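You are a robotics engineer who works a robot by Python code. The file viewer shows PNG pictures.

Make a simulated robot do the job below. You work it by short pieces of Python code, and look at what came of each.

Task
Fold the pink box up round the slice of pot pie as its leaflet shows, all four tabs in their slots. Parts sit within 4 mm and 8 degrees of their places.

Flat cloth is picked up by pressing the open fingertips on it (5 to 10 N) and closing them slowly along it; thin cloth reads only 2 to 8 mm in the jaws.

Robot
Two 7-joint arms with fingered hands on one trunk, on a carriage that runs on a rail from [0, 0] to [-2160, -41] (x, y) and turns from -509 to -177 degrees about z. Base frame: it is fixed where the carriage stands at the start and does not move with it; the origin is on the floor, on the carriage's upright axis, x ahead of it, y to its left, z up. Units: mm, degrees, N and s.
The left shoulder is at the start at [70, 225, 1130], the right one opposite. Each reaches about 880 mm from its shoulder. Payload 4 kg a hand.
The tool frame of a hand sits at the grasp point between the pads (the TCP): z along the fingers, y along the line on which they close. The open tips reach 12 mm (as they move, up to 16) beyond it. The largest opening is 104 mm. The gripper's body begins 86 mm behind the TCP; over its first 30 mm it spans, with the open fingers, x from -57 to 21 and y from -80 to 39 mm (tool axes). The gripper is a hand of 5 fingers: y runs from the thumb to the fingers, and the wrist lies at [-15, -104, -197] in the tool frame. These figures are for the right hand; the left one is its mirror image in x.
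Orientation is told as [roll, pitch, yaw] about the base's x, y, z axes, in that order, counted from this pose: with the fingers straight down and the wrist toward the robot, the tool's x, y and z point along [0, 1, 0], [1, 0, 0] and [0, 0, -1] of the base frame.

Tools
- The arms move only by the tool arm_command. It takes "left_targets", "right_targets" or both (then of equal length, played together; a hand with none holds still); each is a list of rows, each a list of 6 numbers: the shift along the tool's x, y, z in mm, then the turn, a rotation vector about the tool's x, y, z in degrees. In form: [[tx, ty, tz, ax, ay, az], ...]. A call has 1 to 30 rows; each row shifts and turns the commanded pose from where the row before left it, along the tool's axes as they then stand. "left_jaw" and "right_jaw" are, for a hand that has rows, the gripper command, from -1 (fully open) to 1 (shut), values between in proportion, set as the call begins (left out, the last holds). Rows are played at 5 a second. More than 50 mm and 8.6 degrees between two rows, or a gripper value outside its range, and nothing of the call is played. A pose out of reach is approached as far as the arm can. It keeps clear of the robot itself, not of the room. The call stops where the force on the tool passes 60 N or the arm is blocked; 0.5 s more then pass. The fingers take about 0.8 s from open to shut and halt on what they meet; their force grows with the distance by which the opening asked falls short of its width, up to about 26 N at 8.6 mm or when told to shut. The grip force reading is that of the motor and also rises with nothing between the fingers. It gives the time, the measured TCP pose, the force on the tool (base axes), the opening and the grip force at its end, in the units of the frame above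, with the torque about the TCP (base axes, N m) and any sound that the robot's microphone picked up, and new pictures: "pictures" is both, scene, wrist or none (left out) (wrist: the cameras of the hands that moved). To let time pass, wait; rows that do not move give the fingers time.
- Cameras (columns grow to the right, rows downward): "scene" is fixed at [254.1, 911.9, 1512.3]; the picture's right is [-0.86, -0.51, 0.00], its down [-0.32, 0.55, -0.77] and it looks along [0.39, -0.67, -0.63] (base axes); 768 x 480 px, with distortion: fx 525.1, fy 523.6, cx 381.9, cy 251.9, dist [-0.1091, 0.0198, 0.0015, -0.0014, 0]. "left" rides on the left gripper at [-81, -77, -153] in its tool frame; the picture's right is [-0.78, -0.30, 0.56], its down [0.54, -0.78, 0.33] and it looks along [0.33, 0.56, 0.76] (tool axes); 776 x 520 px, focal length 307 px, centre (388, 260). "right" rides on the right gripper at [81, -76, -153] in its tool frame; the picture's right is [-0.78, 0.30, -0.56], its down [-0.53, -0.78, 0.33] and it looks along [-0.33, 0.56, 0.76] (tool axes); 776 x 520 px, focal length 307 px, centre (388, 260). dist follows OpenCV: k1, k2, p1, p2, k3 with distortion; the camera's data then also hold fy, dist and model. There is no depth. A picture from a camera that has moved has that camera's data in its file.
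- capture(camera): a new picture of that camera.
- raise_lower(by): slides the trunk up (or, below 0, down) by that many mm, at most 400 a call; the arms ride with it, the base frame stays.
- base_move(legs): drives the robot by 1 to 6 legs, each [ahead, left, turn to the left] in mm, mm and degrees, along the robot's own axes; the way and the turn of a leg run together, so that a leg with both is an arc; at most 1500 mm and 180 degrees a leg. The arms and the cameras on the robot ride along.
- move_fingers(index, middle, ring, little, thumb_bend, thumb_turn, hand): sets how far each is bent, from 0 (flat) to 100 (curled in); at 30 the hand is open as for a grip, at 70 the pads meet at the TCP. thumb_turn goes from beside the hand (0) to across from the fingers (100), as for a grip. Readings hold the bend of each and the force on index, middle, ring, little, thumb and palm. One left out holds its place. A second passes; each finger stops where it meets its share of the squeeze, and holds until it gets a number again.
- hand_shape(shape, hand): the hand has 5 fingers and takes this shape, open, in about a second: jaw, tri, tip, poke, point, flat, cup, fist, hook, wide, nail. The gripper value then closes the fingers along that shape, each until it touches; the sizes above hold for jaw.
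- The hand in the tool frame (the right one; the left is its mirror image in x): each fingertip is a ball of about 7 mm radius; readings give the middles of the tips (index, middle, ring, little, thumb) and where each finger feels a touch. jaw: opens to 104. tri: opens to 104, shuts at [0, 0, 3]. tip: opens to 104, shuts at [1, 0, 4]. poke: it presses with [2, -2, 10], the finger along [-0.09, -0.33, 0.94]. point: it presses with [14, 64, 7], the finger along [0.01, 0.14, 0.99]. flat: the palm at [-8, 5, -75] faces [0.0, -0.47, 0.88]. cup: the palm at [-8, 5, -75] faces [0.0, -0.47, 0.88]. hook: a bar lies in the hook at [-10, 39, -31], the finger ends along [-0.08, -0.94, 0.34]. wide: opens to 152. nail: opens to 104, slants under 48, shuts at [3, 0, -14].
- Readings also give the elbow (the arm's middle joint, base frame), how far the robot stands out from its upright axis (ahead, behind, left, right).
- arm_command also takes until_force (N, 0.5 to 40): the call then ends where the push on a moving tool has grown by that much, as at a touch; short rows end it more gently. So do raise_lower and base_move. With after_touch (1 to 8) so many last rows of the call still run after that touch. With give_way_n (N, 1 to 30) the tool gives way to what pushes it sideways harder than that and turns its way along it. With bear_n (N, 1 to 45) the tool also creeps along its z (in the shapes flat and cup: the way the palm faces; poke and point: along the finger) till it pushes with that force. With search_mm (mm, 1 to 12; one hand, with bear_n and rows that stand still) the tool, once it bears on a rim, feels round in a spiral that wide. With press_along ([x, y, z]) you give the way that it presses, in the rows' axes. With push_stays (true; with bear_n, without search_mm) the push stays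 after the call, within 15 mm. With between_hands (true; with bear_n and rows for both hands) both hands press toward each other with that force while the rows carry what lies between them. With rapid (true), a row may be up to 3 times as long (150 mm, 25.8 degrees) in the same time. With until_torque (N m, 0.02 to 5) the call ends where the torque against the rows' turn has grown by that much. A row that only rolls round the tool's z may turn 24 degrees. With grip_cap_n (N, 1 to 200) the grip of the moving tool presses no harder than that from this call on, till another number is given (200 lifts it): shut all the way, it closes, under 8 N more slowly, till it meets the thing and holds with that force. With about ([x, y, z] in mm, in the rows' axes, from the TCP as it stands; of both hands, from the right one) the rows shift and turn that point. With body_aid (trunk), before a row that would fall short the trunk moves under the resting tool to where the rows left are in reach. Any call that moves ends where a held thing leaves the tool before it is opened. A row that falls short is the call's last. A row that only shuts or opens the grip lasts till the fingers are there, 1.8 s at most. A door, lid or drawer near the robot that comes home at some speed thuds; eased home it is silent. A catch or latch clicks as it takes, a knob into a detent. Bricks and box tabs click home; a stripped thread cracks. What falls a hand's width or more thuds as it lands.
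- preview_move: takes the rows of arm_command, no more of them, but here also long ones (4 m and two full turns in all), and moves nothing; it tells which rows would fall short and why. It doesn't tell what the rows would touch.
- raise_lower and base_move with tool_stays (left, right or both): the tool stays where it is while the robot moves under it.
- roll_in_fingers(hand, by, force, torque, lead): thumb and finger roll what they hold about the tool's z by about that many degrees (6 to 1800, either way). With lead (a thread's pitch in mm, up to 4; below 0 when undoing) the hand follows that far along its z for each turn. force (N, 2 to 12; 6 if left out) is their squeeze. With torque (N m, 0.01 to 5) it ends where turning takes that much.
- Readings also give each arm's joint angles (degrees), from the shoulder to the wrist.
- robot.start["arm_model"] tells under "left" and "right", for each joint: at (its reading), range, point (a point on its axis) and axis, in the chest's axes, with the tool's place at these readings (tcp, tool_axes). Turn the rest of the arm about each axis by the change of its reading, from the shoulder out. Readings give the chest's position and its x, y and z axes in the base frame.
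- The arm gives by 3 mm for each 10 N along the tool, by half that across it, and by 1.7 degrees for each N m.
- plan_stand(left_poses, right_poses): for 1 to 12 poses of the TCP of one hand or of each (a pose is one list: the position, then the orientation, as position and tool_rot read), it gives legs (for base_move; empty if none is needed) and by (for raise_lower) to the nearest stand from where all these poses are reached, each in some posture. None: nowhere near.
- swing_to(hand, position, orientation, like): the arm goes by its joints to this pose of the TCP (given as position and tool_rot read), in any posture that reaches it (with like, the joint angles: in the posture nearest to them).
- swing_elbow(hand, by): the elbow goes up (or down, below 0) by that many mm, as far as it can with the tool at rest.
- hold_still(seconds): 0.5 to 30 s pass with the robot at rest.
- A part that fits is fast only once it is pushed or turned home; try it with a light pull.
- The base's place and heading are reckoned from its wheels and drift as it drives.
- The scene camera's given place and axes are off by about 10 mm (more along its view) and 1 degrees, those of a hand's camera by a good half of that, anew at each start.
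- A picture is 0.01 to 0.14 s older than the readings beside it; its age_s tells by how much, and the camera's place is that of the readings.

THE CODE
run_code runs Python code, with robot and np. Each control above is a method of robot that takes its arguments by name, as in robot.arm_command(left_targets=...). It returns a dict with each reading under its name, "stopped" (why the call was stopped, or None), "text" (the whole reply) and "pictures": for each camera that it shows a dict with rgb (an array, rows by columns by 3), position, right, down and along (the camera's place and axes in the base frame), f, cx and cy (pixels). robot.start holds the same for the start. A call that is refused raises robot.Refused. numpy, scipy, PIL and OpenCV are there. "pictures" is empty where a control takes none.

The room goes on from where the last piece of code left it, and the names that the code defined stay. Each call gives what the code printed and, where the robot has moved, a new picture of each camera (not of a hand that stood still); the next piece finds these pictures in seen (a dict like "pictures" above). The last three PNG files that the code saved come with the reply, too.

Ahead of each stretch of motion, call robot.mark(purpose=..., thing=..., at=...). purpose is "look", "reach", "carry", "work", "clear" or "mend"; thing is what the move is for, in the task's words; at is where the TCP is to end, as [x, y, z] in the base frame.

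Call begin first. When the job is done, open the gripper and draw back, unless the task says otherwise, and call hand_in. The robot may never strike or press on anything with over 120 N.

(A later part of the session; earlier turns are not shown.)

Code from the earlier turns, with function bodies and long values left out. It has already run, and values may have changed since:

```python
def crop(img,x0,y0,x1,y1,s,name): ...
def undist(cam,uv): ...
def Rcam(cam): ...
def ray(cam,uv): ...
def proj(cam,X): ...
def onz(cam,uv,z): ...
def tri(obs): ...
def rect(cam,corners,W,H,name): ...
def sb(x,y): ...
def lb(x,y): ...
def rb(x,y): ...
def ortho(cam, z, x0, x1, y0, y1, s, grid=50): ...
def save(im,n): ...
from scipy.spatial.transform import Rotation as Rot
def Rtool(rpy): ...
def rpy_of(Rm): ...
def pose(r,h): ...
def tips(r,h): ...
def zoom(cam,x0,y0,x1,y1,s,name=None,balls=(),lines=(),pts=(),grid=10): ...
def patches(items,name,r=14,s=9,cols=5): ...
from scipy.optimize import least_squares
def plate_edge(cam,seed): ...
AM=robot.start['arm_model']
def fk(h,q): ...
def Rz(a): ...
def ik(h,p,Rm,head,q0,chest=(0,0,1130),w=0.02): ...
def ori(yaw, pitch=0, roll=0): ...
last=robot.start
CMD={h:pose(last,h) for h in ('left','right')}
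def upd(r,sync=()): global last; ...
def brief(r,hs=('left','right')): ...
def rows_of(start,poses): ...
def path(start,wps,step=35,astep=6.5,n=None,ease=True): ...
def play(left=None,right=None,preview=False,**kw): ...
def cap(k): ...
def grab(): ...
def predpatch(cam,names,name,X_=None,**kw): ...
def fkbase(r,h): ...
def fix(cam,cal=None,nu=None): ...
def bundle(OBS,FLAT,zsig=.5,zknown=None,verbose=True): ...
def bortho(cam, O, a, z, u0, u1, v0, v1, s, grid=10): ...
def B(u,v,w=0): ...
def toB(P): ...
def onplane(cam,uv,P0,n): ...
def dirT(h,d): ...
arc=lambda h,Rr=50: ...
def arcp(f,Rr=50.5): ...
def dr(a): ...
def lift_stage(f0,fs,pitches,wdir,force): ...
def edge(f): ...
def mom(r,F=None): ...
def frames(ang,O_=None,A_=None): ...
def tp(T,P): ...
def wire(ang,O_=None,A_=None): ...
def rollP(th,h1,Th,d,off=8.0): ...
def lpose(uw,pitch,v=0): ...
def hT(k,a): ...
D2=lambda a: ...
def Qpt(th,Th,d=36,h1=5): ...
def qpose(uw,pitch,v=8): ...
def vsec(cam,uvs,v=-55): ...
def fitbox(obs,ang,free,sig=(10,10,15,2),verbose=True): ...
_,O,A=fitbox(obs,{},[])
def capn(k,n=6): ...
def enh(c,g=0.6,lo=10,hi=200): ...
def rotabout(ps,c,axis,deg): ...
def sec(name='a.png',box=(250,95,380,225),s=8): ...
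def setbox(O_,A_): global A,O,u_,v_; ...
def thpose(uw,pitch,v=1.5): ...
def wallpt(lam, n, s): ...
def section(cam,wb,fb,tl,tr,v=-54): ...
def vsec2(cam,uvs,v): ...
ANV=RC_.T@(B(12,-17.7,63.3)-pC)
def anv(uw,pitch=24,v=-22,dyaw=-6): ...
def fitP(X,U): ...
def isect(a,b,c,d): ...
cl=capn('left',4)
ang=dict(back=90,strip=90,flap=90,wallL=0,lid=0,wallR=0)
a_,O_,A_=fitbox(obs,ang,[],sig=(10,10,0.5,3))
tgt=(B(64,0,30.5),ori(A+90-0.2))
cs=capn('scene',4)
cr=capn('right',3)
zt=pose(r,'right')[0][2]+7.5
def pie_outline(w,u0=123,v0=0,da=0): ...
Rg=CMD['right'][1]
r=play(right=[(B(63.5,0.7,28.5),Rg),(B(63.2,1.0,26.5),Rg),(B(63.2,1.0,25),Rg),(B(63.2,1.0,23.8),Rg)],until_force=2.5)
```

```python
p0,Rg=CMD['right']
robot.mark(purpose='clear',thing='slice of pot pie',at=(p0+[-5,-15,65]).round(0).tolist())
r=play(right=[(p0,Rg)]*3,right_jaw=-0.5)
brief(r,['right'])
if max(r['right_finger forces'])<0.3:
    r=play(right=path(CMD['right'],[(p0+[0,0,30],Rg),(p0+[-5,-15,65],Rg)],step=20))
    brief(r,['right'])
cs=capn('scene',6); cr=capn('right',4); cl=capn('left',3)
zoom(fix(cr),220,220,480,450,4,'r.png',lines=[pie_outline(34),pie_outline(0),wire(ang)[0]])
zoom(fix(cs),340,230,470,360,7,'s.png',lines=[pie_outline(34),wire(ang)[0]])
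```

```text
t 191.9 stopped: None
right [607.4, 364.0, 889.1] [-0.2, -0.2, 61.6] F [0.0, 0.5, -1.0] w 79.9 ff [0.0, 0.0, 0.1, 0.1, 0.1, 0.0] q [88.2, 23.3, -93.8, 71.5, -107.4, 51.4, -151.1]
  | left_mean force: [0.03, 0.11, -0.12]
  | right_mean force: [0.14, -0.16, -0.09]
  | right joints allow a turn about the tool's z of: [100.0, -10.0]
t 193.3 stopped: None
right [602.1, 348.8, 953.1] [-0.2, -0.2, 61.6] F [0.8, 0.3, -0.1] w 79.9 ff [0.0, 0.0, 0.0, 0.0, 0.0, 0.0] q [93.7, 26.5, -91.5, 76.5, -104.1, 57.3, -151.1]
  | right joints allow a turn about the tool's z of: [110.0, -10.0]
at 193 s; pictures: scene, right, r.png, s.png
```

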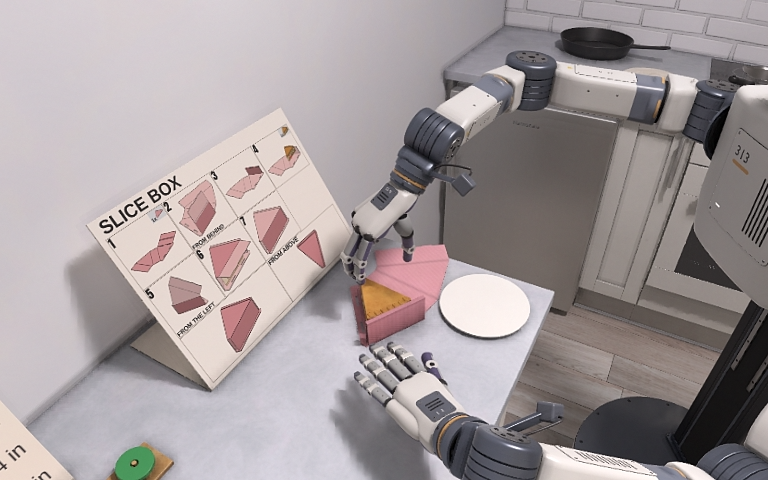

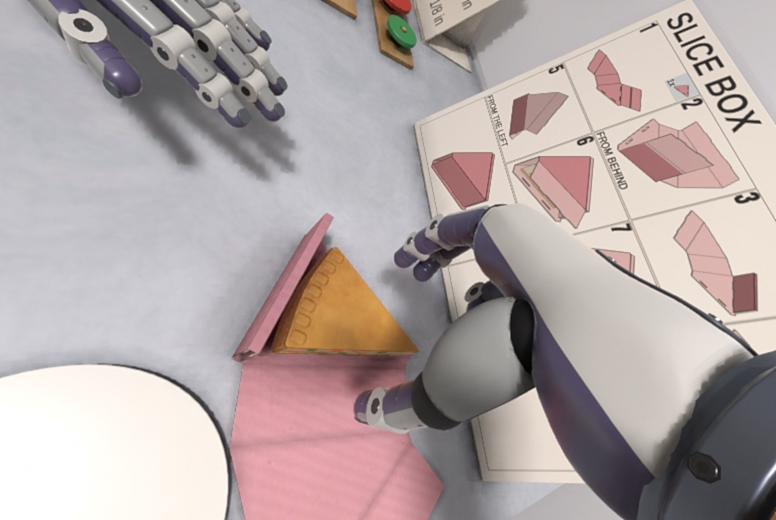

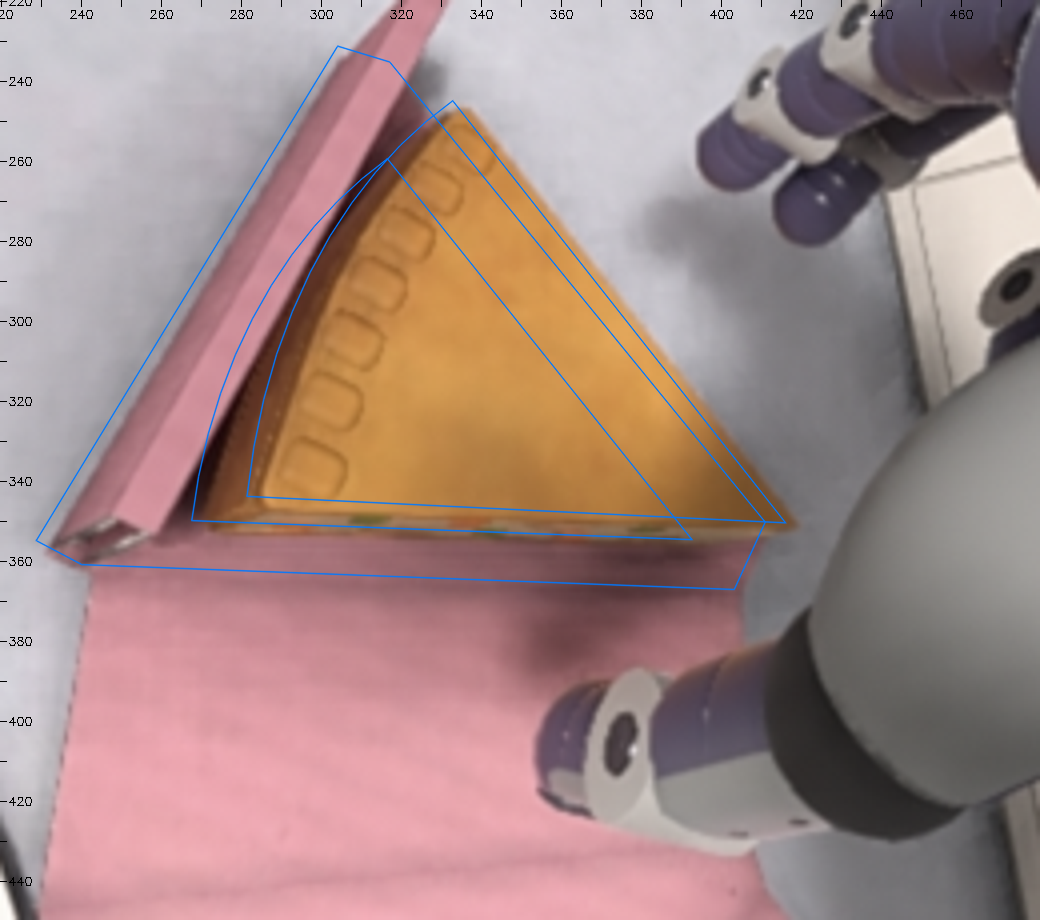

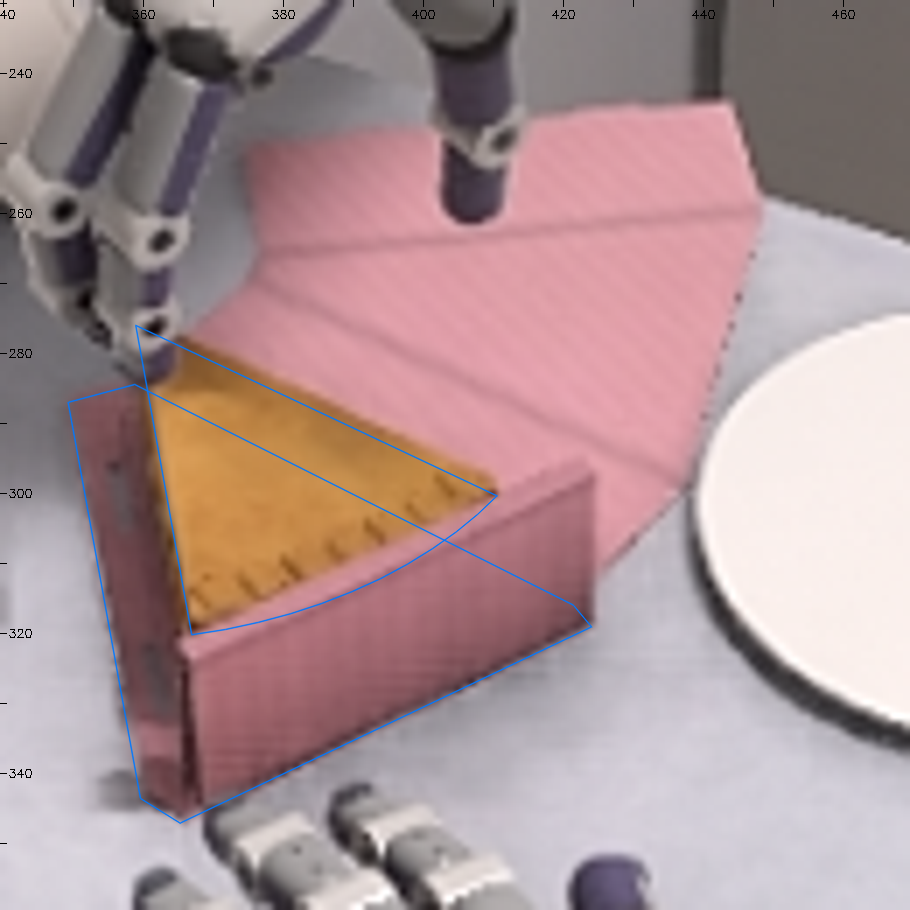

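```python
for h in ('left','right'): print(h,AM[h]['range'])
def LB(s,m,w):  # s along c3 from its back end, m inward, w up
    e=np.array([129,50.5])/np.hypot(129,50.5); ni=np.array([-e[1],e[0]]); q=np.array([8.5,-56])+s*e+m*ni
    return B(q[0],q[1],w)
def toL(X):
    b=toB(X); e=np.array([129,50.5])/np.hypot(129,50.5); ni=np.array([-e[1],e[0]]); q=b[:2]-[8.5,-56]
    return np.array([q@e,q@ni,b[2]])
def RB(t,a,w):  # t along c5 from its back end, a outward from the slot line
    e=np.array([129,-50.5])/np.hypot(129,50.5); no=np.array([-e[1],e[0]]); q=np.array([8.5,56])+t*e+a*no
    return B(q[0],q[1],w)
def toR(X):
    b=toB(X); e=np.array([129,-50.5])/np.hypot(129,50.5); no=np.array([-e[1],e[0]]); q=b[:2]-[8.5,56]
    return np.array([q@e,q@no,b[2]])
ql=np.array(last['left_joint angles']); qr=np.array(last['right_joint angles'])
tipL=np.array([-6,59,3.])
for t in (50,90):
  for yaw in (-20,-35,-50,-70):
    for pitch,roll in ((0,0),(10,0),(10,-15),(10,15),(25,0)):
        Rm=ori(yaw,pitch,roll); out=[]
        for (a,w) in ((40,58),(8,13)):
            p=RB(t,a,w)-Rm@tipL; q,e,el=ik('left',p,Rm,35.6,ql); out.append((round(e,1),q.round(0).tolist()))
        print(t,yaw,pitch,roll,out)
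```

```text
left [[-66.0, 170.0], [-23.0, 147.0], [-147.0, 147.0], [2.0, 144.0], [-164.0, 164.0], [-115.0, 115.0], [-172.0, 172.0]]
right [[-66.0, 170.0], [-23.0, 147.0], [-147.0, 147.0], [2.0, 144.0], [-164.0, 164.0], [-115.0, 115.0], [-172.0, 172.0]]
50 -20 0 0 [(np.float64(0.0), [75.0, 0.0, -36.0, 36.0, 57.0, -74.0, -35.0]), (np.float64(0.0), [64.0, 4.0, -36.0, 51.0, 53.0, -74.0, -30.0])]
50 -20 10 0 [(np.float64(0.0), [66.0, 4.0, -31.0, 48.0, 59.0, -68.0, -36.0]), (np.float64(0.0), [57.0, 7.0, -31.0, 59.0, 56.0, -68.0, -33.0])]
50 -20 10 -15 [(np.float64(0.1), [80.0, -2.0, -26.0, 13.0, 71.0, -71.0, -51.0]), (np.float64(0.0), [64.0, 4.0, -28.0, 40.0, 69.0, -72.0, -40.0])]
50 -20 10 15 [(np.float64(0.0), [60.0, 6.0, -33.0, 64.0, 43.0, -65.0, -31.0]), (np.float64(0.0), [51.0, 7.0, -32.0, 72.0, 39.0, -65.0, -29.0])]
50 -20 25 0 [(np.float64(0.0), [56.0, 7.0, -25.0, 56.0, 65.0, -58.0, -45.0]), (np.float64(0.0), [47.0, 8.0, -25.0, 64.0, 63.0, -57.0, -43.0])]
50 -35 0 0 [(np.float64(11.4), [86.0, -6.0, -33.0, 7.0, 65.0, -72.0, -65.0]), (np.float64(0.0), [73.0, -1.0, -35.0, 29.0, 63.0, -76.0, -56.0])]
50 -35 10 0 [(np.float64(2.6), [83.0, -4.0, -27.0, 7.0, 70.0, -70.0, -71.0]), (np.float64(0.0), [66.0, 3.0, -30.0, 37.0, 68.0, -72.0, -58.0])]
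50 -35 10 -15 [(np.float64(34.8), [82.0, -3.0, -27.0, 7.0, 75.0, -75.0, -66.0]), (np.float64(17.1), [78.0, -3.0, -26.0, 7.0, 74.0, -76.0, -68.0])]
50 -35 10 15 [(np.float64(0.0), [66.0, 5.0, -33.0, 49.0, 61.0, -66.0, -55.0]), (np.float64(0.0), [57.0, 8.0, -33.0, 60.0, 58.0, -65.0, -51.0])]
50 -35 25 0 [(np.float64(0.1), [72.0, 1.0, -21.0, 21.0, 79.0, -68.0, -76.0]), (np.float64(0.0), [59.0, 5.0, -23.0, 40.0, 78.0, -67.0, -69.0])]
50 -50 0 0 [(np.float64(39.4), [86.0, -6.0, -34.0, 7.0, 70.0, -75.0, -79.0]), (np.float64(20.0), [82.0, -6.0, -32.0, 7.0, 67.0, -76.0, -80.0])]
50 -50 10 0 [(np.float64(36.4), [83.0, -3.0, -29.0, 7.0, 75.0, -74.0, -84.0]), (np.float64(18.1), [79.0, -4.0, -27.0, 7.0, 73.0, -75.0, -86.0])]
50 -50 10 -15 [(np.float64(70.6), [83.0, -2.0, -34.0, 7.0, 81.0, -78.0, -77.0]), (np.float64(52.6), [79.0, -3.0, -30.0, 7.0, 77.0, -80.0, -79.0])]
50 -50 10 15 [(np.float64(1.8), [83.0, -4.0, -27.0, 8.0, 72.0, -69.0, -91.0]), (np.float64(0.0), [66.0, 3.0, -31.0, 38.0, 70.0, -70.0, -78.0])]
50 -50 25 0 [(np.float64(36.8), [79.0, -1.0, -20.0, 7.0, 82.0, -73.0, -92.0]), (np.float64(21.0), [75.0, -1.0, -19.0, 7.0, 81.0, -75.0, -95.0])]
50 -70 0 0 [(np.float64(77.4), [86.0, -6.0, -40.0, 7.0, 75.0, -79.0, -96.0]), (np.float64(57.9), [83.0, -6.0, -37.0, 7.0, 72.0, -80.0, -97.0])]
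50 -70 10 0 [(np.float64(81.5), [84.0, -4.0, -35.0, 7.0, 80.0, -79.0, -99.0]), (np.float64(63.1), [80.0, -4.0, -32.0, 7.0, 77.0, -80.0, -100.0])]
50 -70 10 -15 [(np.float64(116.2), [85.0, -3.0, -45.0, 7.0, 89.0, -83.0, -91.0]), (np.float64(97.7), [81.0, -4.0, -37.0, 7.0, 80.0, -84.0, -92.0])]
50 -70 10 15 [(np.float64(47.4), [83.0, -3.0, -29.0, 7.0, 77.0, -74.0, -107.0]), (np.float64(29.1), [79.0, -4.0, -27.0, 7.0, 75.0, -76.0, -109.0])]
50 -70 25 0 [(np.float64(89.8), [80.0, -1.0, -29.0, 7.0, 88.0, -79.0, -102.0]), (np.float64(73.5), [76.0, -2.0, -27.0, 7.0, 86.0, -81.0, -104.0])]
90 -20 0 0 [(np.float64(0.0), [78.0, -6.0, -37.0, 27.0, 57.0, -70.0, -36.0]), (np.float64(0.0), [67.0, -1.0, -37.0, 46.0, 52.0, -72.0, -29.0])]
90 -20 10 0 [(np.float64(0.0), [68.0, -0.0, -33.0, 43.0, 57.0, -65.0, -35.0]), (np.float64(0.0), [59.0, 2.0, -33.0, 55.0, 53.0, -65.0, -31.0])]
90 -20 10 -15 [(np.float64(4.9), [82.0, -7.0, -27.0, 7.0, 71.0, -67.0, -52.0]), (np.float64(0.0), [66.0, -1.0, -29.0, 34.0, 68.0, -69.0, -40.0])]
90 -20 10 15 [(np.float64(0.0), [62.0, 1.0, -35.0, 59.0, 41.0, -63.0, -29.0]), (np.float64(0.0), [53.0, 2.0, -34.0, 68.0, 36.0, -63.0, -27.0])]
90 -20 25 0 [(np.float64(0.0), [58.0, 2.0, -26.0, 52.0, 63.0, -56.0, -43.0]), (np.float64(0.0), [49.0, 4.0, -26.0, 61.0, 60.0, -54.0, -42.0])]
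90 -35 0 0 [(np.float64(18.2), [86.0, -10.0, -34.0, 7.0, 65.0, -69.0, -62.0]), (np.float64(0.1), [79.0, -8.0, -34.0, 15.0, 63.0, -71.0, -59.0])]
90 -35 10 0 [(np.float64(8.3), [83.0, -7.0, -28.0, 7.0, 70.0, -66.0, -69.0]), (np.float64(0.0), [69.0, -2.0, -31.0, 31.0, 67.0, -69.0, -59.0])]
90 -35 10 -15 [(np.float64(39.7), [82.0, -6.0, -28.0, 7.0, 75.0, -71.0, -64.0]), (np.float64(22.2), [78.0, -6.0, -26.0, 7.0, 74.0, -72.0, -66.0])]
90 -35 10 15 [(np.float64(0.0), [68.0, 0.0, -34.0, 43.0, 59.0, -63.0, -54.0]), (np.float64(0.0), [59.0, 3.0, -35.0, 56.0, 55.0, -62.0, -50.0])]
90 -35 25 0 [(np.float64(1.0), [78.0, -5.0, -19.0, 8.0, 79.0, -64.0, -81.0]), (np.float64(0.0), [61.0, 0.0, -23.0, 36.0, 76.0, -64.0, -69.0])]
90 -50 0 0 [(np.float64(45.9), [86.0, -9.0, -35.0, 7.0, 70.0, -72.0, -77.0]), (np.float64(26.7), [82.0, -9.0, -34.0, 7.0, 68.0, -72.0, -78.0])]
90 -50 10 0 [(np.float64(41.7), [83.0, -7.0, -29.0, 7.0, 74.0, -70.0, -82.0]), (np.float64(23.6), [79.0, -7.0, -28.0, 7.0, 73.0, -71.0, -84.0])]
90 -50 10 -15 [(np.float64(75.5), [83.0, -6.0, -34.0, 7.0, 81.0, -75.0, -75.0]), (np.float64(57.7), [79.0, -6.0, -30.0, 7.0, 77.0, -76.0, -77.0])]
90 -50 10 15 [(np.float64(7.6), [83.0, -7.0, -27.0, 7.0, 71.0, -65.0, -89.0]), (np.float64(0.0), [69.0, -2.0, -31.0, 32.0, 69.0, -67.0, -78.0])]
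90 -50 25 0 [(np.float64(40.9), [79.0, -4.0, -21.0, 7.0, 82.0, -69.0, -90.0]), (np.float64(25.2), [75.0, -5.0, -20.0, 7.0, 81.0, -71.0, -93.0])]
90 -70 0 0 [(np.float64(83.9), [86.0, -9.0, -40.0, 7.0, 76.0, -75.0, -94.0]), (np.float64(64.7), [83.0, -9.0, -38.0, 7.0, 73.0, -76.0, -95.0])]
90 -70 10 0 [(np.float64(87.0), [84.0, -6.0, -40.0, 7.0, 85.0, -75.0, -97.0]), (np.float64(68.7), [80.0, -7.0, -33.0, 7.0, 77.0, -77.0, -98.0])]
90 -70 10 -15 [(np.float64(121.6), [84.0, -6.0, -46.0, 7.0, 90.0, -79.0, -89.0]), (np.float64(103.4), [81.0, -7.0, -39.0, 7.0, 82.0, -81.0, -90.0])]
90 -70 10 15 [(np.float64(52.8), [83.0, -7.0, -30.0, 7.0, 78.0, -71.0, -105.0]), (np.float64(34.7), [79.0, -7.0, -27.0, 7.0, 75.0, -72.0, -107.0])]
90 -70 25 0 [(np.float64(94.0), [80.0, -4.0, -27.0, 7.0, 86.0, -76.0, -101.0]), (np.float64(77.8), [76.0, -5.0, -27.0, 7.0, 86.0, -77.0, -103.0])]
at 193 s; pictures: none, as the robot has not moved
```

```python
tipR=np.array([11.6,97,-25.])
for head in (35.6,25,15,5):
    print('HEAD',head)
    for nm,tipL,yaw,pitch,roll in (('b30',(-6,59,3),-50,10,-10),('b30',(-6,59,3),-60,10,0),('b30',(-6,59,3),-70,20,0),('b70',(-6,7,4),-20,5,0),('b70',(-6,7,4),0,5,0),('flat',(-12,95,-25),-65,5,0)):
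        Rm=ori(yaw,pitch,roll); out=[]
        for (a,w) in ((40,58),(8,13)):
            p=RB(60,a,w)-Rm@np.array(tipL,float); q,e,el=ik('left',p,Rm,head,ql,chest=(0,0,1100)); out.append((round(float(e),1),q.round(0).tolist()))
        print(' L',nm,yaw,pitch,roll,out)
    for yaw in (45,60,75):
        out=[]
        for (s,m,w,pitch) in ((80,-173,-12,32),(60,17,108,25),(55,52,58,20)):
            Rm=ori(yaw,pitch); p=LB(s,m,w)-Rm@tipR; q,e,el=ik('right',p,Rm,head,qr,chest=(0,0,1100)); out.append((round(float(e),1),q.round(0).astype(int).tolist()))
        print(' R',yaw,out)
```

```text
HEAD 35.6
 L b30 -50 10 -10 [(59.4, [86.0, -4.0, -31.0, 7.0, 78.0, -78.0, -77.0]), (40.1, [82.0, -4.0, -29.0, 7.0, 76.0, -79.0, -79.0])]
 L b30 -60 10 0 [(59.5, [86.0, -4.0, -31.0, 7.0, 77.0, -77.0, -89.0]), (39.9, [82.0, -5.0, -29.0, 7.0, 75.0, -79.0, -91.0])]
 L b30 -70 20 0 [(86.1, [84.0, -2.0, -31.0, 7.0, 86.0, -80.0, -99.0]), (67.8, [80.0, -3.0, -29.0, 7.0, 84.0, -81.0, -101.0])]
 L b70 -20 5 0 [(4.8, [88.0, -11.0, -34.0, 7.0, 63.0, -62.0, -47.0]), (0.0, [72.0, -4.0, -35.0, 37.0, 56.0, -67.0, -34.0])]
 L b70 0 5 0 [(0.0, [76.0, -5.0, -37.0, 37.0, 43.0, -65.0, -9.0]), (0.0, [65.0, -3.0, -35.0, 52.0, 36.0, -68.0, -5.0])]
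 L flat -65 5 0 [(76.2, [85.0, -3.0, -34.0, 7.0, 75.0, -77.0, -95.0]), (57.1, [81.0, -3.0, -34.0, 7.0, 74.0, -78.0, -96.0])]
 R 45 [(8.0, [-12, 28, -2, 126, -161, 41, -169]), (0.0, [75, 41, -84, 116, -160, 69, -104]), (0.0, [75, 34, -87, 107, -158, 67, -104])]
 R 60 [(0.0, [-6, 58, -17, 119, -153, 20, -154]), (0.0, [73, 49, -80, 112, -149, 47, -123]), (0.0, [73, 41, -83, 105, -148, 48, -124])]
 R 75 [(0.0, [68, 76, -104, 108, -120, -10, -169]), (0.0, [80, 52, -87, 103, -121, 27, -153]), (0.0, [79, 45, -90, 96, -121, 29, -153])]
HEAD 25
 L b30 -50 10 -10 [(31.8, [85.0, 8.0, -27.0, 7.0, 75.0, -85.0, -77.0]), (12.5, [81.0, 7.0, -25.0, 7.0, 74.0, -86.0, -79.0])]
 L b30 -60 10 0 [(31.7, [86.0, 8.0, -27.0, 7.0, 74.0, -84.0, -89.0]), (12.2, [82.0, 7.0, -26.0, 7.0, 74.0, -86.0, -91.0])]
 L b30 -70 20 0 [(58.7, [83.0, 9.0, -25.0, 7.0, 82.0, -87.0, -98.0]), (40.5, [79.0, 8.0, -24.0, 7.0, 81.0, -88.0, -101.0])]
 L b70 -20 5 0 [(0.0, [72.0, 10.0, -31.0, 45.0, 56.0, -73.0, -30.0]), (0.0, [62.0, 12.0, -30.0, 58.0, 53.0, -74.0, -25.0])]
 L b70 0 5 0 [(0.0, [67.0, 10.0, -30.0, 58.0, 37.0, -74.0, -3.0]), (0.0, [57.0, 10.0, -28.0, 69.0, 33.0, -75.0, -1.0])]
 L flat -65 5 0 [(48.6, [85.0, 9.0, -31.0, 7.0, 73.0, -84.0, -95.0]), (29.6, [81.0, 8.0, -30.0, 7.0, 72.0, -85.0, -97.0])]
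 R 45 [(9.3, [2, 27, -18, 119, -161, 42, -169]), (0.0, [76, 26, -84, 106, -159, 65, -109]), (0.0, [76, 20, -88, 97, -156, 63, -109])]
 R 60 [(0.0, [27, 56, -52, 113, -159, 20, -144]), (0.0, [74, 33, -81, 103, -146, 45, -129]), (0.0, [75, 26, -85, 94, -144, 45, -130])]
 R 75 [(0.0, [77, 60, -111, 101, -126, -10, -160]), (0.0, [82, 36, -89, 93, -112, 26, -162]), (0.0, [80, 28, -91, 85, -112, 28, -164])]
HEAD 15
 L b30 -50 10 -10 [(7.9, [85.0, 20.0, -24.0, 7.0, 74.0, -91.0, -77.0]), (0.0, [69.0, 24.0, -22.0, 33.0, 78.0, -92.0, -67.0])]
 L b30 -60 10 0 [(7.8, [86.0, 19.0, -25.0, 7.0, 73.0, -91.0, -89.0]), (0.0, [69.0, 24.0, -23.0, 33.0, 77.0, -92.0, -78.0])]
 L b30 -70 20 0 [(35.2, [83.0, 21.0, -22.0, 7.0, 80.0, -93.0, -99.0]), (17.0, [78.0, 20.0, -20.0, 7.0, 79.0, -94.0, -101.0])]
 L b70 -20 5 0 [(0.0, [64.0, 25.0, -25.0, 62.0, 55.0, -79.0, -23.0]), (0.0, [54.0, 26.0, -23.0, 72.0, 53.0, -78.0, -20.0])]
 L b70 0 5 0 [(0.0, [59.0, 22.0, -22.0, 72.0, 37.0, -81.0, -0.0]), (0.0, [49.0, 21.0, -19.0, 81.0, 33.0, -81.0, 1.0])]
 L flat -65 5 0 [(24.9, [85.0, 20.0, -29.0, 7.0, 72.0, -90.0, -95.0]), (5.9, [80.0, 20.0, -27.0, 7.0, 72.0, -91.0, -97.0])]
 R 45 [(7.9, [14, 23, -31, 112, -161, 42, -169]), (0.0, [77, 13, -85, 97, -157, 60, -113]), (0.0, [77, 6, -89, 87, -154, 57, -113])]
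 R 60 [(0.0, [42, 45, -66, 105, -150, 20, -152]), (0.0, [77, 19, -83, 93, -141, 41, -135]), (0.0, [77, 12, -87, 84, -139, 40, -136])]
 R 75 [(0.0, [83, 43, -118, 93, -128, -13, -153]), (0.8, [97, 18, -110, 82, -91, 11, -169]), (3.3, [94, 10, -112, 74, -90, 13, -169])]
HEAD 5
 L b30 -50 10 -10 [(0.0, [70.0, 37.0, -19.0, 34.0, 79.0, -97.0, -65.0]), (0.0, [55.0, 40.0, -15.0, 51.0, 83.0, -94.0, -59.0])]
 L b30 -60 10 0 [(0.0, [70.0, 37.0, -20.0, 35.0, 79.0, -97.0, -77.0]), (0.0, [56.0, 40.0, -16.0, 51.0, 83.0, -93.0, -71.0])]
 L b30 -70 20 0 [(15.0, [82.0, 33.0, -18.0, 7.0, 79.0, -99.0, -99.0]), (0.1, [69.0, 34.0, -16.0, 21.0, 84.0, -100.0, -95.0])]
 L b70 -20 5 0 [(0.0, [54.0, 38.0, -16.0, 74.0, 57.0, -82.0, -19.0]), (0.0, [44.0, 38.0, -13.0, 83.0, 55.0, -80.0, -17.0])]
 L b70 0 5 0 [(0.0, [49.0, 34.0, -12.0, 83.0, 38.0, -85.0, 2.0]), (0.0, [40.0, 32.0, -8.0, 91.0, 35.0, -84.0, 3.0])]
 L flat -65 5 0 [(4.6, [84.0, 33.0, -26.0, 7.0, 71.0, -96.0, -96.0]), (0.0, [63.0, 39.0, -21.0, 36.0, 78.0, -96.0, -84.0])]
 R 45 [(4.2, [23, 17, -43, 105, -161, 41, -169]), (0.0, [78, 0, -86, 87, -154, 54, -117]), (0.0, [77, -7, -91, 76, -150, 51, -118])]
 R 60 [(0.0, [53, 33, -77, 97, -141, 18, -159]), (0.0, [79, 5, -86, 82, -135, 36, -142]), (0.0, [79, -2, -90, 72, -130, 35, -144])]
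 R 75 [(0.0, [87, 26, -123, 83, -131, -18, -144]), (14.2, [96, 4, -111, 75, -90, 10, -169]), (18.1, [93, -4, -112, 66, -90, 13, -169])]
at 193 s; pictures: none, as the robot has not moved
```

```python
# table right edge near the overhang
zoom(fix(cs),360,215,560,305,6,'s.png',lines=wire(ang)[5:]+[np.array([[350,170,859],[750,170,859.]])])
zoom(fix(cl),440,0,700,140,4.5,'l.png',lines=wire(ang)[5:]+[np.array([[450,170,859],[750,170,859.]])])
print(LB(74.7,-189.8,0), LB(83,-177,0), LB(59,-176,0))
MID=np.array([-10.7,105.5,-20.])
def rp(s,m,w,pitch,yaw=58):
    Rm=ori(yaw,pitch); return (LB(s,m,w)-Rm@MID,Rm)
WP=[(70,-120,90,16),(68,-212,25,28),(67,-212,-16,30),(81,-177,-16,30),(81,-175,10,30),(78,-132,45,29),(74,-93,78,28),(70,-45,104,27),(68,0,112,26),(68,35,92,23),(68,47,58,20)]
for chest in (1124,1060,1000):
    q=qr.copy(); print('chest',chest)
    for wp in WP:
        p,Rm=rp(*wp); q,e,el=ik('right',p,Rm,35.6,q,chest=(0,0,chest)); print('  ',wp,round(float(e),1),q.round(0).astype(int).tolist(),el.round(0))
ps=path(CMD['right'],[rp(*w) for w in WP],step=40,n=30)
r_=play(right=ps,preview=True)
```

```text
[584.77158158 141.7863863  860.8       ] [594.54852706 153.49712227 860.8       ] [570.84225869 157.3717629  860.8       ]
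chest 1124
   (70, -120, 90, 16) 0.0 [78, 70, -89, 131, -143, 47, -122] [ 476. -322. 1097.]
   (68, -212, 25, 28) 0.0 [-22, 64, -5, 131, -161, 27, -142] [ 334. -411.  975.]
   (67, -212, -16, 30) 0.0 [-22, 54, -7, 125, -161, 21, -152] [ 301. -400.  931.]
   (81, -177, -16, 30) 0.0 [-11, 52, -14, 122, -159, 25, -154] [ 323. -370.  910.]
   (81, -175, 10, 30) 0.0 [-10, 54, -13, 125, -158, 28, -153] [ 332. -373.  919.]
   (78, -132, 45, 29) 0.0 [3, 50, -19, 126, -155, 41, -154] [ 360. -332.  900.]
   (74, -93, 78, 28) 0.0 [14, 44, -23, 126, -154, 52, -154] [ 387. -285.  888.]
   (70, -45, 104, 27) 0.0 [25, 37, -28, 123, -155, 61, -155] [ 411. -224.  880.]
   (68, 0, 112, 26) 0.0 [32, 30, -32, 117, -157, 65, -155] [ 423. -172.  879.]
   (68, 35, 92, 23) 0.0 [36, 25, -35, 110, -158, 66, -156] [ 426. -137.  880.]
   (68, 47, 58, 20) 0.0 [36, 23, -37, 106, -159, 65, -156] [ 421. -128.  876.]
chest 1060
   (70, -120, 90, 16) 0.0 [89, 71, -88, 132, -129, 52, -128] [ 476. -323. 1058.]
   (68, -212, 25, 28) 14.8 [121, 93, -144, 137, -161, 24, -118] [ 388. -417. 1042.]
   (67, -212, -16, 30) 39.2 [116, 91, -144, 132, -161, 17, -119] [ 395. -412. 1047.]
   (81, -177, -16, 30) 0.1 [-6, 63, -16, 129, -161, 30, -140] [ 364. -386.  900.]
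   (81, -175, 10, 30) 0.0 [-4, 66, -15, 132, -158, 33, -139] [ 375. -387.  914.]
   (78, -132, 45, 29) 0.0 [14, 59, -23, 132, -151, 46, -144] [ 405. -340.  887.]
   (74, -93, 78, 28) 0.0 [27, 51, -28, 130, -148, 58, -146] [ 433. -287.  873.]
   (70, -45, 104, 27) 0.0 [38, 42, -33, 125, -148, 67, -148] [ 457. -221.  867.]
   (68, 0, 112, 26) 0.0 [45, 35, -37, 119, -150, 70, -148] [ 468. -168.  868.]
   (68, 35, 92, 23) 0.0 [48, 30, -40, 113, -151, 71, -149] [ 469. -133.  868.]
   (68, 47, 58, 20) 0.0 [47, 28, -42, 109, -152, 71, -150] [ 464. -125.  862.]
chest 1000
   (70, -120, 90, 16) 0.0 [97, 70, -85, 131, -117, 57, -132] [ 478. -320. 1018.]
   (68, -212, 25, 28) 1.1 [87, 94, -101, 141, -154, 29, -119] [ 383. -421.  996.]
   (67, -212, -16, 30) 13.0 [123, 95, -144, 138, -161, 24, -119] [ 381. -422.  977.]
   (81, -177, -16, 30) 0.2 [7, 77, -25, 134, -161, 32, -124] [ 403. -393.  918.]
   (81, -175, 10, 30) 0.0 [11, 79, -24, 136, -155, 34, -126] [ 407. -393.  930.]
   (78, -132, 45, 29) 0.0 [30, 67, -31, 135, -144, 50, -137] [ 437. -343.  885.]
   (74, -93, 78, 28) 0.0 [43, 57, -35, 131, -140, 62, -141] [ 467. -285.  868.]
   (70, -45, 104, 27) 0.0 [53, 47, -40, 126, -140, 70, -142] [ 492. -218.  866.]
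   (68, 0, 112, 26) 0.0 [58, 39, -43, 119, -142, 73, -142] [ 501. -165.  869.]
   (68, 35, 92, 23) 0.0 [60, 33, -46, 112, -143, 74, -143] [ 502. -132.  868.]
   (68, 47, 58, 20) 0.0 [59, 32, -48, 110, -144, 74, -144] [ 498. -124.  860.]
every row is in reach
right fingertips at the last pose, as now bent (base frame): [[565.0, 348.0, 875.0], [580.0, 339.0, 875.0], [556.0, 271.0, 913.0], [564.0, 262.0, 918.0], [525.0, 269.0, 843.0]]
at 193 s; pictures: scene, s.png, l.png
```

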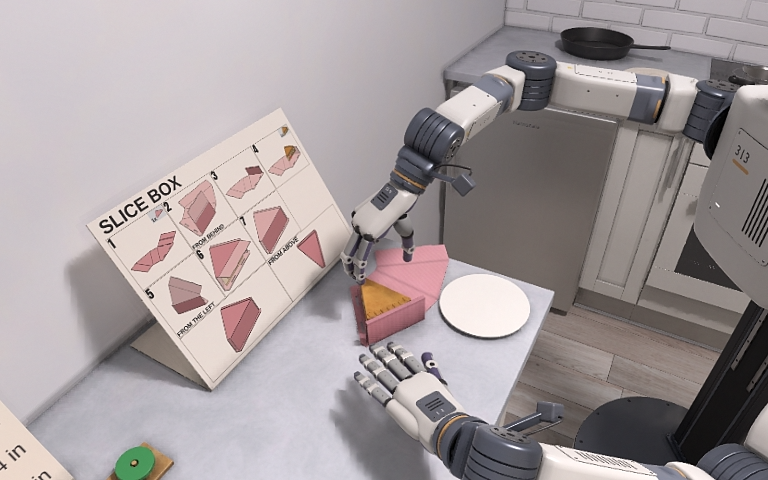

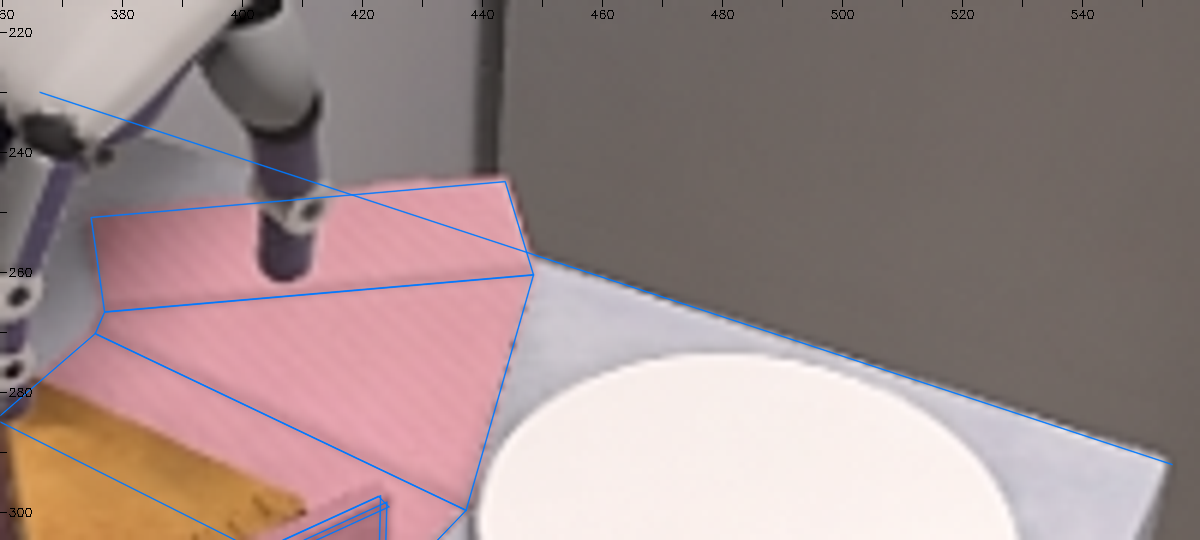

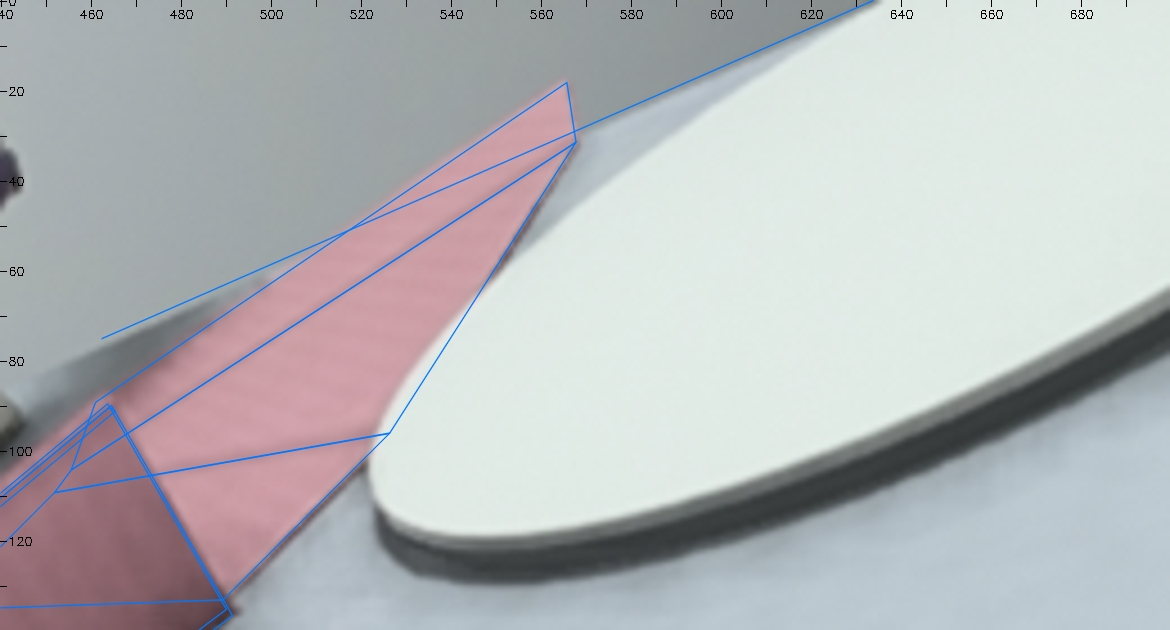

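```python
def ikel(h,p,Rm,q0,ez,chest=(0,0,1124),head=35.6):
    pc=Rz(-head)@(np.array(p)-chest); Rc=Rz(-head)@Rm
    def f(q):
        a,b,J,_=fk(h,q); return np.r_[a-pc,200*Rot.from_matrix(b@Rc.T).as_rotvec(),0.3*(J[3][2]+chest[2]-ez),0.003*(q-q0)]
    so=least_squares(f,q0); return so.x,np.linalg.norm(so.fun[:7])
for yaw in (50,58,66,74):
  for pitch in (22,30):
    for roll in (0,):
        Rm=ori(yaw,pitch,roll); p=LB(75,-195,-16)-Rm@MID; out=[]; q=np.array([60,80,-80,125,-160,10,-130.])
        for ez in (1060,1000,950,900):
            q,e=ikel('right',p,Rm,q,ez); out.append((ez,round(float(e)),q.round(0).astype(int).tolist()))
        print(yaw,pitch,roll,out)
```

```text
50 22 0 [(1060, 0, [52, 76, -92, 131, -192, 43, -90]), (1000, 0, [9, 70, -44, 131, -182, 42, -111]), (950, 0, [-6, 61, -24, 131, -173, 42, -129]), (900, 0, [-12, 49, -12, 131, -165, 45, -147])]
50 30 0 [(1060, 0, [60, 73, -108, 127, -214, 47, -71]), (1000, 0, [12, 70, -54, 127, -206, 39, -91]), (950, 0, [-7, 61, -29, 127, -195, 34, -112]), (900, 0, [-16, 49, -14, 127, -180, 32, -137])]
58 22 0 [(1060, 0, [36, 79, -73, 127, -186, 28, -101]), (1000, 0, [-2, 70, -28, 127, -167, 29, -129]), (950, 0, [-12, 60, -14, 127, -154, 33, -151]), (900, 0, [-15, 48, -4, 127, -145, 40, -168])]
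58 30 0 [(1060, 0, [47, 77, -92, 123, -219, 30, -71]), (1000, 0, [-1, 71, -37, 123, -200, 23, -100]), (950, 0, [-14, 60, -18, 123, -175, 21, -134]), (900, 0, [-18, 48, -7, 123, -151, 25, -166])]
66 22 0 [(1060, 0, [24, 80, -58, 122, -169, 15, -122]), (1000, 0, [-7, 70, -20, 122, -139, 21, -160]), (950, 0, [-13, 60, -8, 122, -128, 30, -178]), (900, 0, [-14, 48, 0, 122, -124, 39, -191])]
66 30 0 [(1060, 0, [36, 79, -77, 119, -231, 16, -62]), (1000, 0, [-6, 70, -28, 119, -175, 9, -127]), (950, 0, [-15, 60, -12, 119, -130, 15, -179]), (900, 0, [-17, 48, -2, 119, -118, 26, -200])]
74 22 0 [(1060, 0, [22, 80, -53, 116, -107, 9, -187]), (1000, 0, [-6, 70, -18, 116, -102, 21, -200]), (950, 0, [-11, 60, -6, 116, -103, 32, -205]), (900, 0, [-11, 49, 2, 116, -106, 43, -210])]
74 30 0 [(1060, 0, [33, 79, -71, 113, -116, -7, -179]), (1000, 0, [-5, 70, -25, 113, -251, -9, -53]), (950, 0, [-12, 60, -10, 113, -267, -20, -44]), (900, 0, [-14, 48, 0, 113, -274, -32, -44])]
at 193 s; pictures: none, as the robot has not moved
```

```python
robot.mark(purpose='reach',thing='pink box (side wall and lid)',at=rp(81,-177,-18,25,60)[0].round(0).tolist())
r=upd(robot.move_fingers(index=0,middle=0,ring=0,little=32,thumb_bend=20,thumb_turn=0,hand='right'))
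brief(r,['right']); print(r['right_bend'],r['right_fingertips'])
CMD['right']=pose(r,'right'); CMD['left']=pose(r,'left')
WP=[(66,-70,105,10,61),(62,-170,62,20,60),(61,-212,20,25,60),(61,-216,-8,25,60)]
psR=path(CMD['right'],[rp(*w) for w in WP],step=32)
pl=anv((7,60),pitch=25,v=-14)
print(toB(CMD['left'][0]+CMD['left'][1]@ANV))
psL=path(CMD['left'],[anv((-12,68),pitch=24.5,v=20,dyaw=-4),pl],n=len(psR))
print(len(psR)); r_=play(left=psL,right=psR,preview=True)
tt=np.array(r['right_fingertips'])
for p,Rm in psR: print([toL(p+Rm@t).round(0).tolist() for t in tt[[0,1,3,4]]])
```

```text
t 194.5 stopped: None
right [602.0, 348.9, 952.7] [-0.2, -0.2, 61.6] F [0.4, -0.4, -0.4] w 111.2 ff [0.1, 0.0, 0.1, 0.1, 0.1, 0.0] q [93.6, 26.4, -91.5, 76.4, -104.0, 57.3, -151.1]
  | left_mean force: [-0.1, 0.11, 0.18]
  | right_mean force: [-0.28, 0.11, 0.1]
[32.0, 28.0, 91.0, 92.0, 29.0, 89.0] [[9.4, 59.6, 0.7], [-10.4, 63.2, 3.9], [-26.2, -7.6, -49.4], [-36.9, -8.8, -55.2], [12.4, -67.0, -0.5]]
[-87.92211081  57.7155606   70.14142237]
14
every row is in reach
left fingertips at the last pose, as now bent (base frame): [[558.0, 372.0, 927.0], [580.0, 384.0, 926.0], [585.0, 408.0, 927.0], [577.0, 440.0, 930.0], [505.0, 373.0, 930.0]]
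right fingertips at the last pose, as now bent (base frame): [[534.0, 99.0, 813.0], [553.0, 93.0, 813.0], [525.0, 11.0, 830.0], [531.0, 2.0, 835.0], [474.0, 1.0, 762.0]]
[[73.0, 58.0, 92.0], [92.0, 54.0, 89.0], [90.0, -24.0, 147.0], [23.0, -59.0, 91.0]]
[[64.0, 35.0, 92.0], [84.0, 31.0, 89.0], [81.0, -48.0, 145.0], [15.0, -82.0, 88.0]]
[[55.0, 9.0, 91.0], [75.0, 5.0, 88.0], [72.0, -75.0, 143.0], [6.0, -108.0, 84.0]]
[[47.0, -19.0, 89.0], [67.0, -23.0, 86.0], [63.0, -104.0, 138.0], [-3.0, -135.0, 78.0]]
[[40.0, -48.0, 85.0], [60.0, -52.0, 83.0], [55.0, -135.0, 133.0], [-10.0, -164.0, 71.0]]
[[34.0, -78.0, 81.0], [54.0, -82.0, 78.0], [49.0, -166.0, 126.0], [-15.0, -193.0, 63.0]]
[[31.0, -108.0, 75.0], [51.0, -111.0, 73.0], [45.0, -197.0, 118.0], [-19.0, -222.0, 53.0]]
[[30.0, -138.0, 65.0], [50.0, -141.0, 62.0], [42.0, -229.0, 103.0], [-20.0, -250.0, 36.0]]
[[29.0, -166.0, 48.0], [49.0, -170.0, 46.0], [40.0, -259.0, 82.0], [-20.0, -277.0, 13.0]]
[[29.0, -191.0, 30.0], [49.0, -194.0, 29.0], [39.0, -285.0, 60.0], [-20.0, -300.0, -11.0]]
[[29.0, -212.0, 12.0], [49.0, -216.0, 11.0], [39.0, -308.0, 39.0], [-20.0, -320.0, -34.0]]
[[30.0, -229.0, -7.0], [50.0, -233.0, -9.0], [39.0, -326.0, 16.0], [-19.0, -335.0, -58.0]]
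[[30.0, -236.0, -27.0], [50.0, -240.0, -28.0], [39.0, -333.0, -5.0], [-18.0, -341.0, -79.0]]
[[30.0, -238.0, -46.0], [50.0, -242.0, -48.0], [39.0, -335.0, -24.0], [-18.0, -343.0, -99.0]]
at 195 s; pictures: scene, right
```

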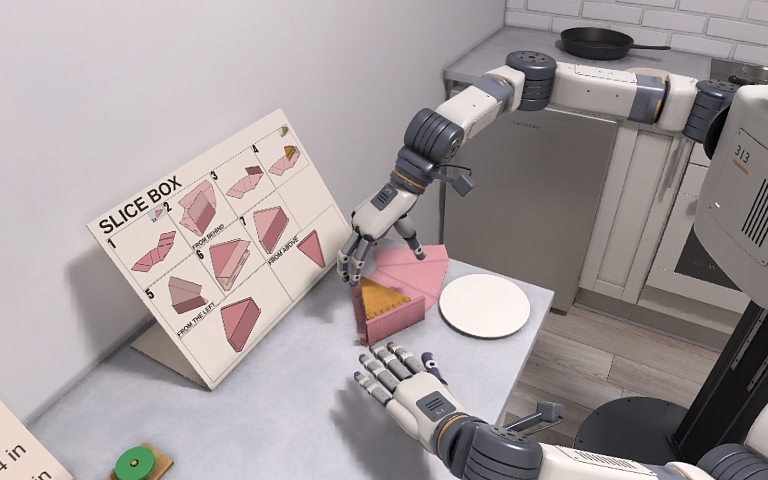

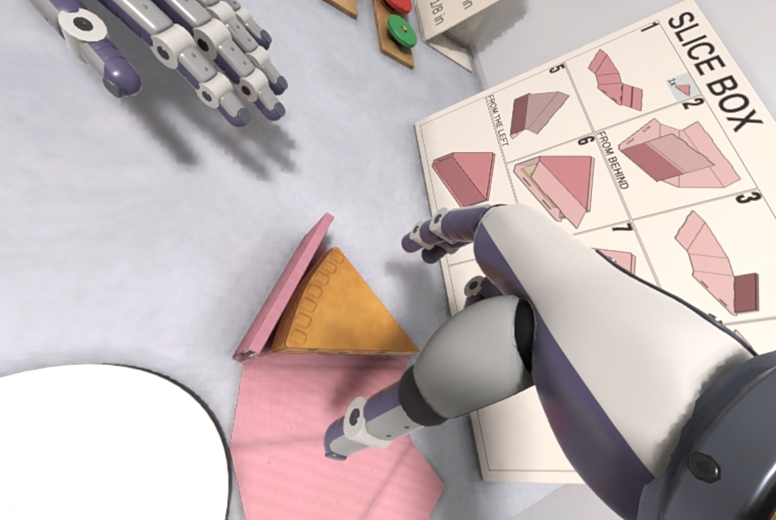

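```python
r=play(left=psL,right=psR,grip_cap_n=200)
brief(r); print(r['right_bend'],r['right_fingertips']); print(r['right_elbow'])
print([toL(t).round(1).tolist() for t in tips(r,'right')])
print([toB(t).round(1).tolist() for t in tips(r,'left')])
```

```text
t 199.9 stopped: None
left [502.2, 426.4, 863.1] [0.1, -25.3, -34.0] F [0.4, 0.5, -0.2] w 38.9 ff [0.0, 0.0, 0.1, 0.0, 0.0, 0.0] q [44.3, 15.6, -22.7, 73.4, 76.6, -69.7, -52.2]
right [516.0, 48.6, 789.9] [0.1, -24.9, 59.9] F [-0.5, -0.3, -0.9] w 158.7 ff [0.1, 0.1, 0.0, 0.0, 0.0, 0.0] q [-20.6, 66.5, -10.7, 128.4, -163.7, 23.4, -139.2]
  | left joints allow a turn about the tool's z of: [70.0, -150.0]
  | right joints allow a turn about the tool's z of: [30.0, -20.0]
[1.0, 0.0, 1.0, 31.0, 24.0, 2.0] [[12.4, 95.7, -24.1], [-10.9, 106.0, -20.3], [-33.5, 96.9, -23.6], [-45.2, 55.2, -18.2], [108.8, -35.9, -84.3]]
[343.0, -410.9, 986.8]
[[36.5, -215.3, -8.7], [62.2, -214.4, -7.9], [79.2, -232.1, -8.7], [75.9, -269.4, -31.2], [-109.1, -310.4, -9.4]]
[[13.4, -13.9, 65.5], [27.2, 8.0, 65.5], [21.5, 30.7, 66.0], [-1.2, 55.0, 68.8], [-33.3, -38.1, 68.9]]
at 200 s; pictures: scene, right, left
```

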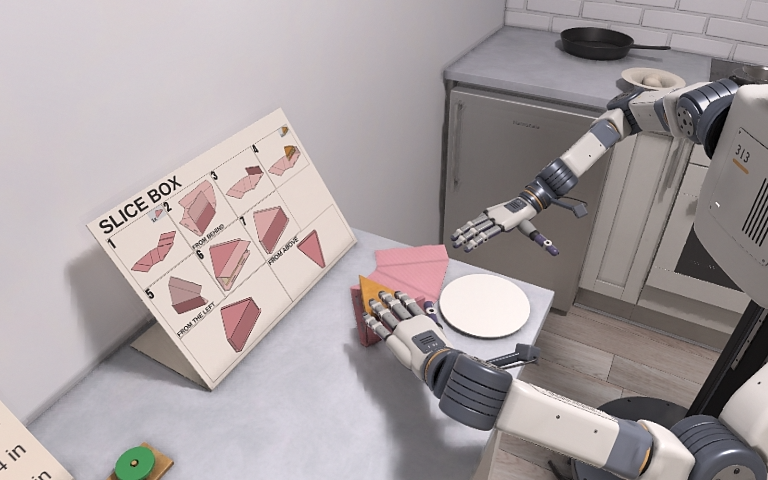

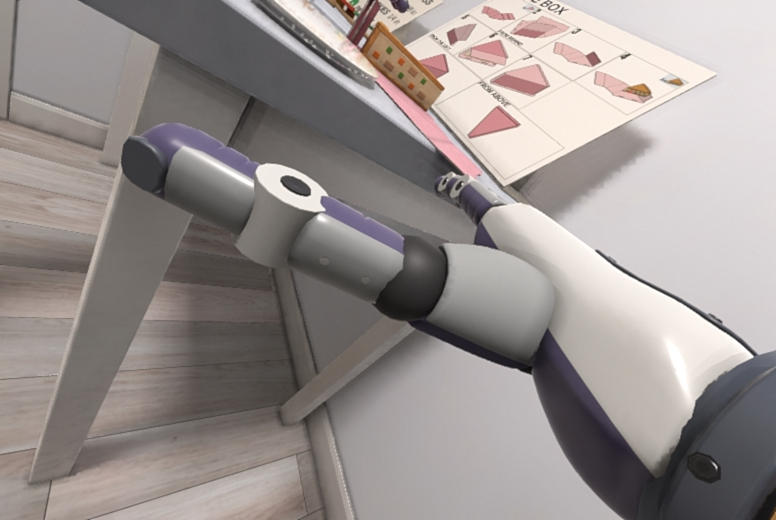

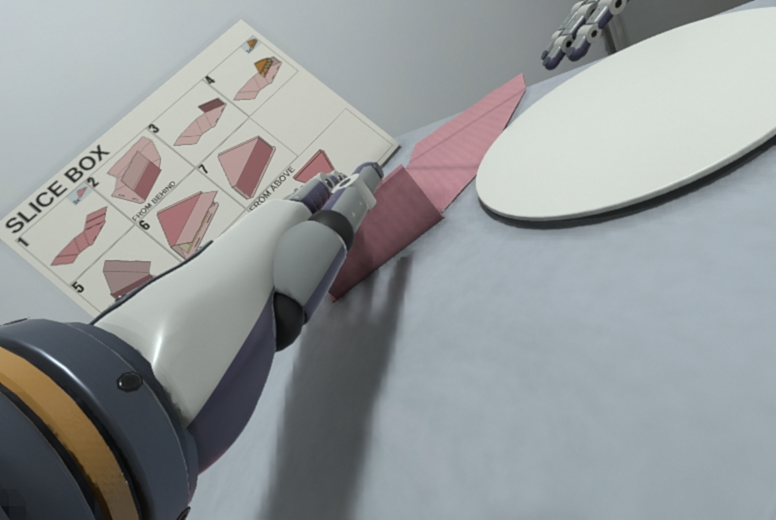

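```python
MID=np.array(r['right_fingertips'][1])
WP=[(64,-209,-19,25,60),(73,-191,-19.5,25,60),(79,-178,-19,25,60)]
psR=path(CMD['right'],[rp(*w) for w in WP],step=12)
psL=path(CMD['left'],[anv((7,54.5),pitch=25,v=-14)],n=len(psR))
r=play(left=psL,right=psR)
brief(r)
print([toL(t).round(1).tolist() for t in tips(r,'right')])
robot.mark(purpose='work',thing='pink box (hold it down by its back wall)',at=anv((7,49),pitch=25,v=-14)[0].round(0).tolist())
r=play(left=[anv((7,w),pitch=25,v=-14) for w in (52.5,50.5,49,47.5)],until_force=2.2)
brief(r,['left']); print(toB(CMD['left'][0]+CMD['left'][1]@ANV), r['left_bend'])
cs=capn('scene',5); cr=capn('right',3); cl=capn('left',3)
zoom(fix(cl),380,0,640,240,4,'l.png',lines=wire(ang),balls=[(t,7) for t in tips(r,'right')[:3]])
zoom(fix(cr),340,30,560,230,4.5,'r.png')
```

```text
t 201.3 stopped: None
left [500.9, 427.3, 857.5] [0.2, -25.3, -34.0] F [-0.1, 0.0, -0.1] w 38.9 ff [0.1, 0.0, 0.1, 0.1, 0.1, 0.0] q [43.9, 15.6, -22.7, 73.4, 76.7, -69.5, -52.6]
right [538.8, 85.1, 776.5] [-0.1, -24.9, 59.9] F [-0.5, 0.0, -0.2] w 158.7 ff [0.0, 0.1, 0.0, 0.0, 0.1, 0.1] q [-5.6, 60.3, -21.0, 122.7, -157.0, 27.5, -148.3]
  | left joints allow a turn about the tool's z of: [70.0, -150.0]
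  | right joints allow a turn about the tool's z of: [20.0, -20.0]
[[54.6, -176.2, -22.2], [80.4, -175.4, -21.2], [97.3, -193.2, -22.0], [94.1, -230.4, -44.5], [-91.0, -271.1, -23.1]]
t 202.4 stopped: None
left [503.2, 425.6, 849.8] [0.2, -25.4, -34.0] F [-0.2, -0.2, 0.8] w 38.8 ff [0.8, 0.1, 0.1, 0.1, 0.1, 0.1] q [43.5, 15.3, -22.7, 72.6, 76.7, -68.9, -53.6]
  | left_touch: [[-11.9, 87.3, -26.9], -, -, -, -]
  | left joints allow a turn about the tool's z of: [70.0, -140.0]
[  7.2162557  -12.64953707  47.89391816] [0.0, 0.0, 0.0, 0.0, 32.0, 0.0]
at 202 s; pictures: scene, right, left, l.png, r.png
```

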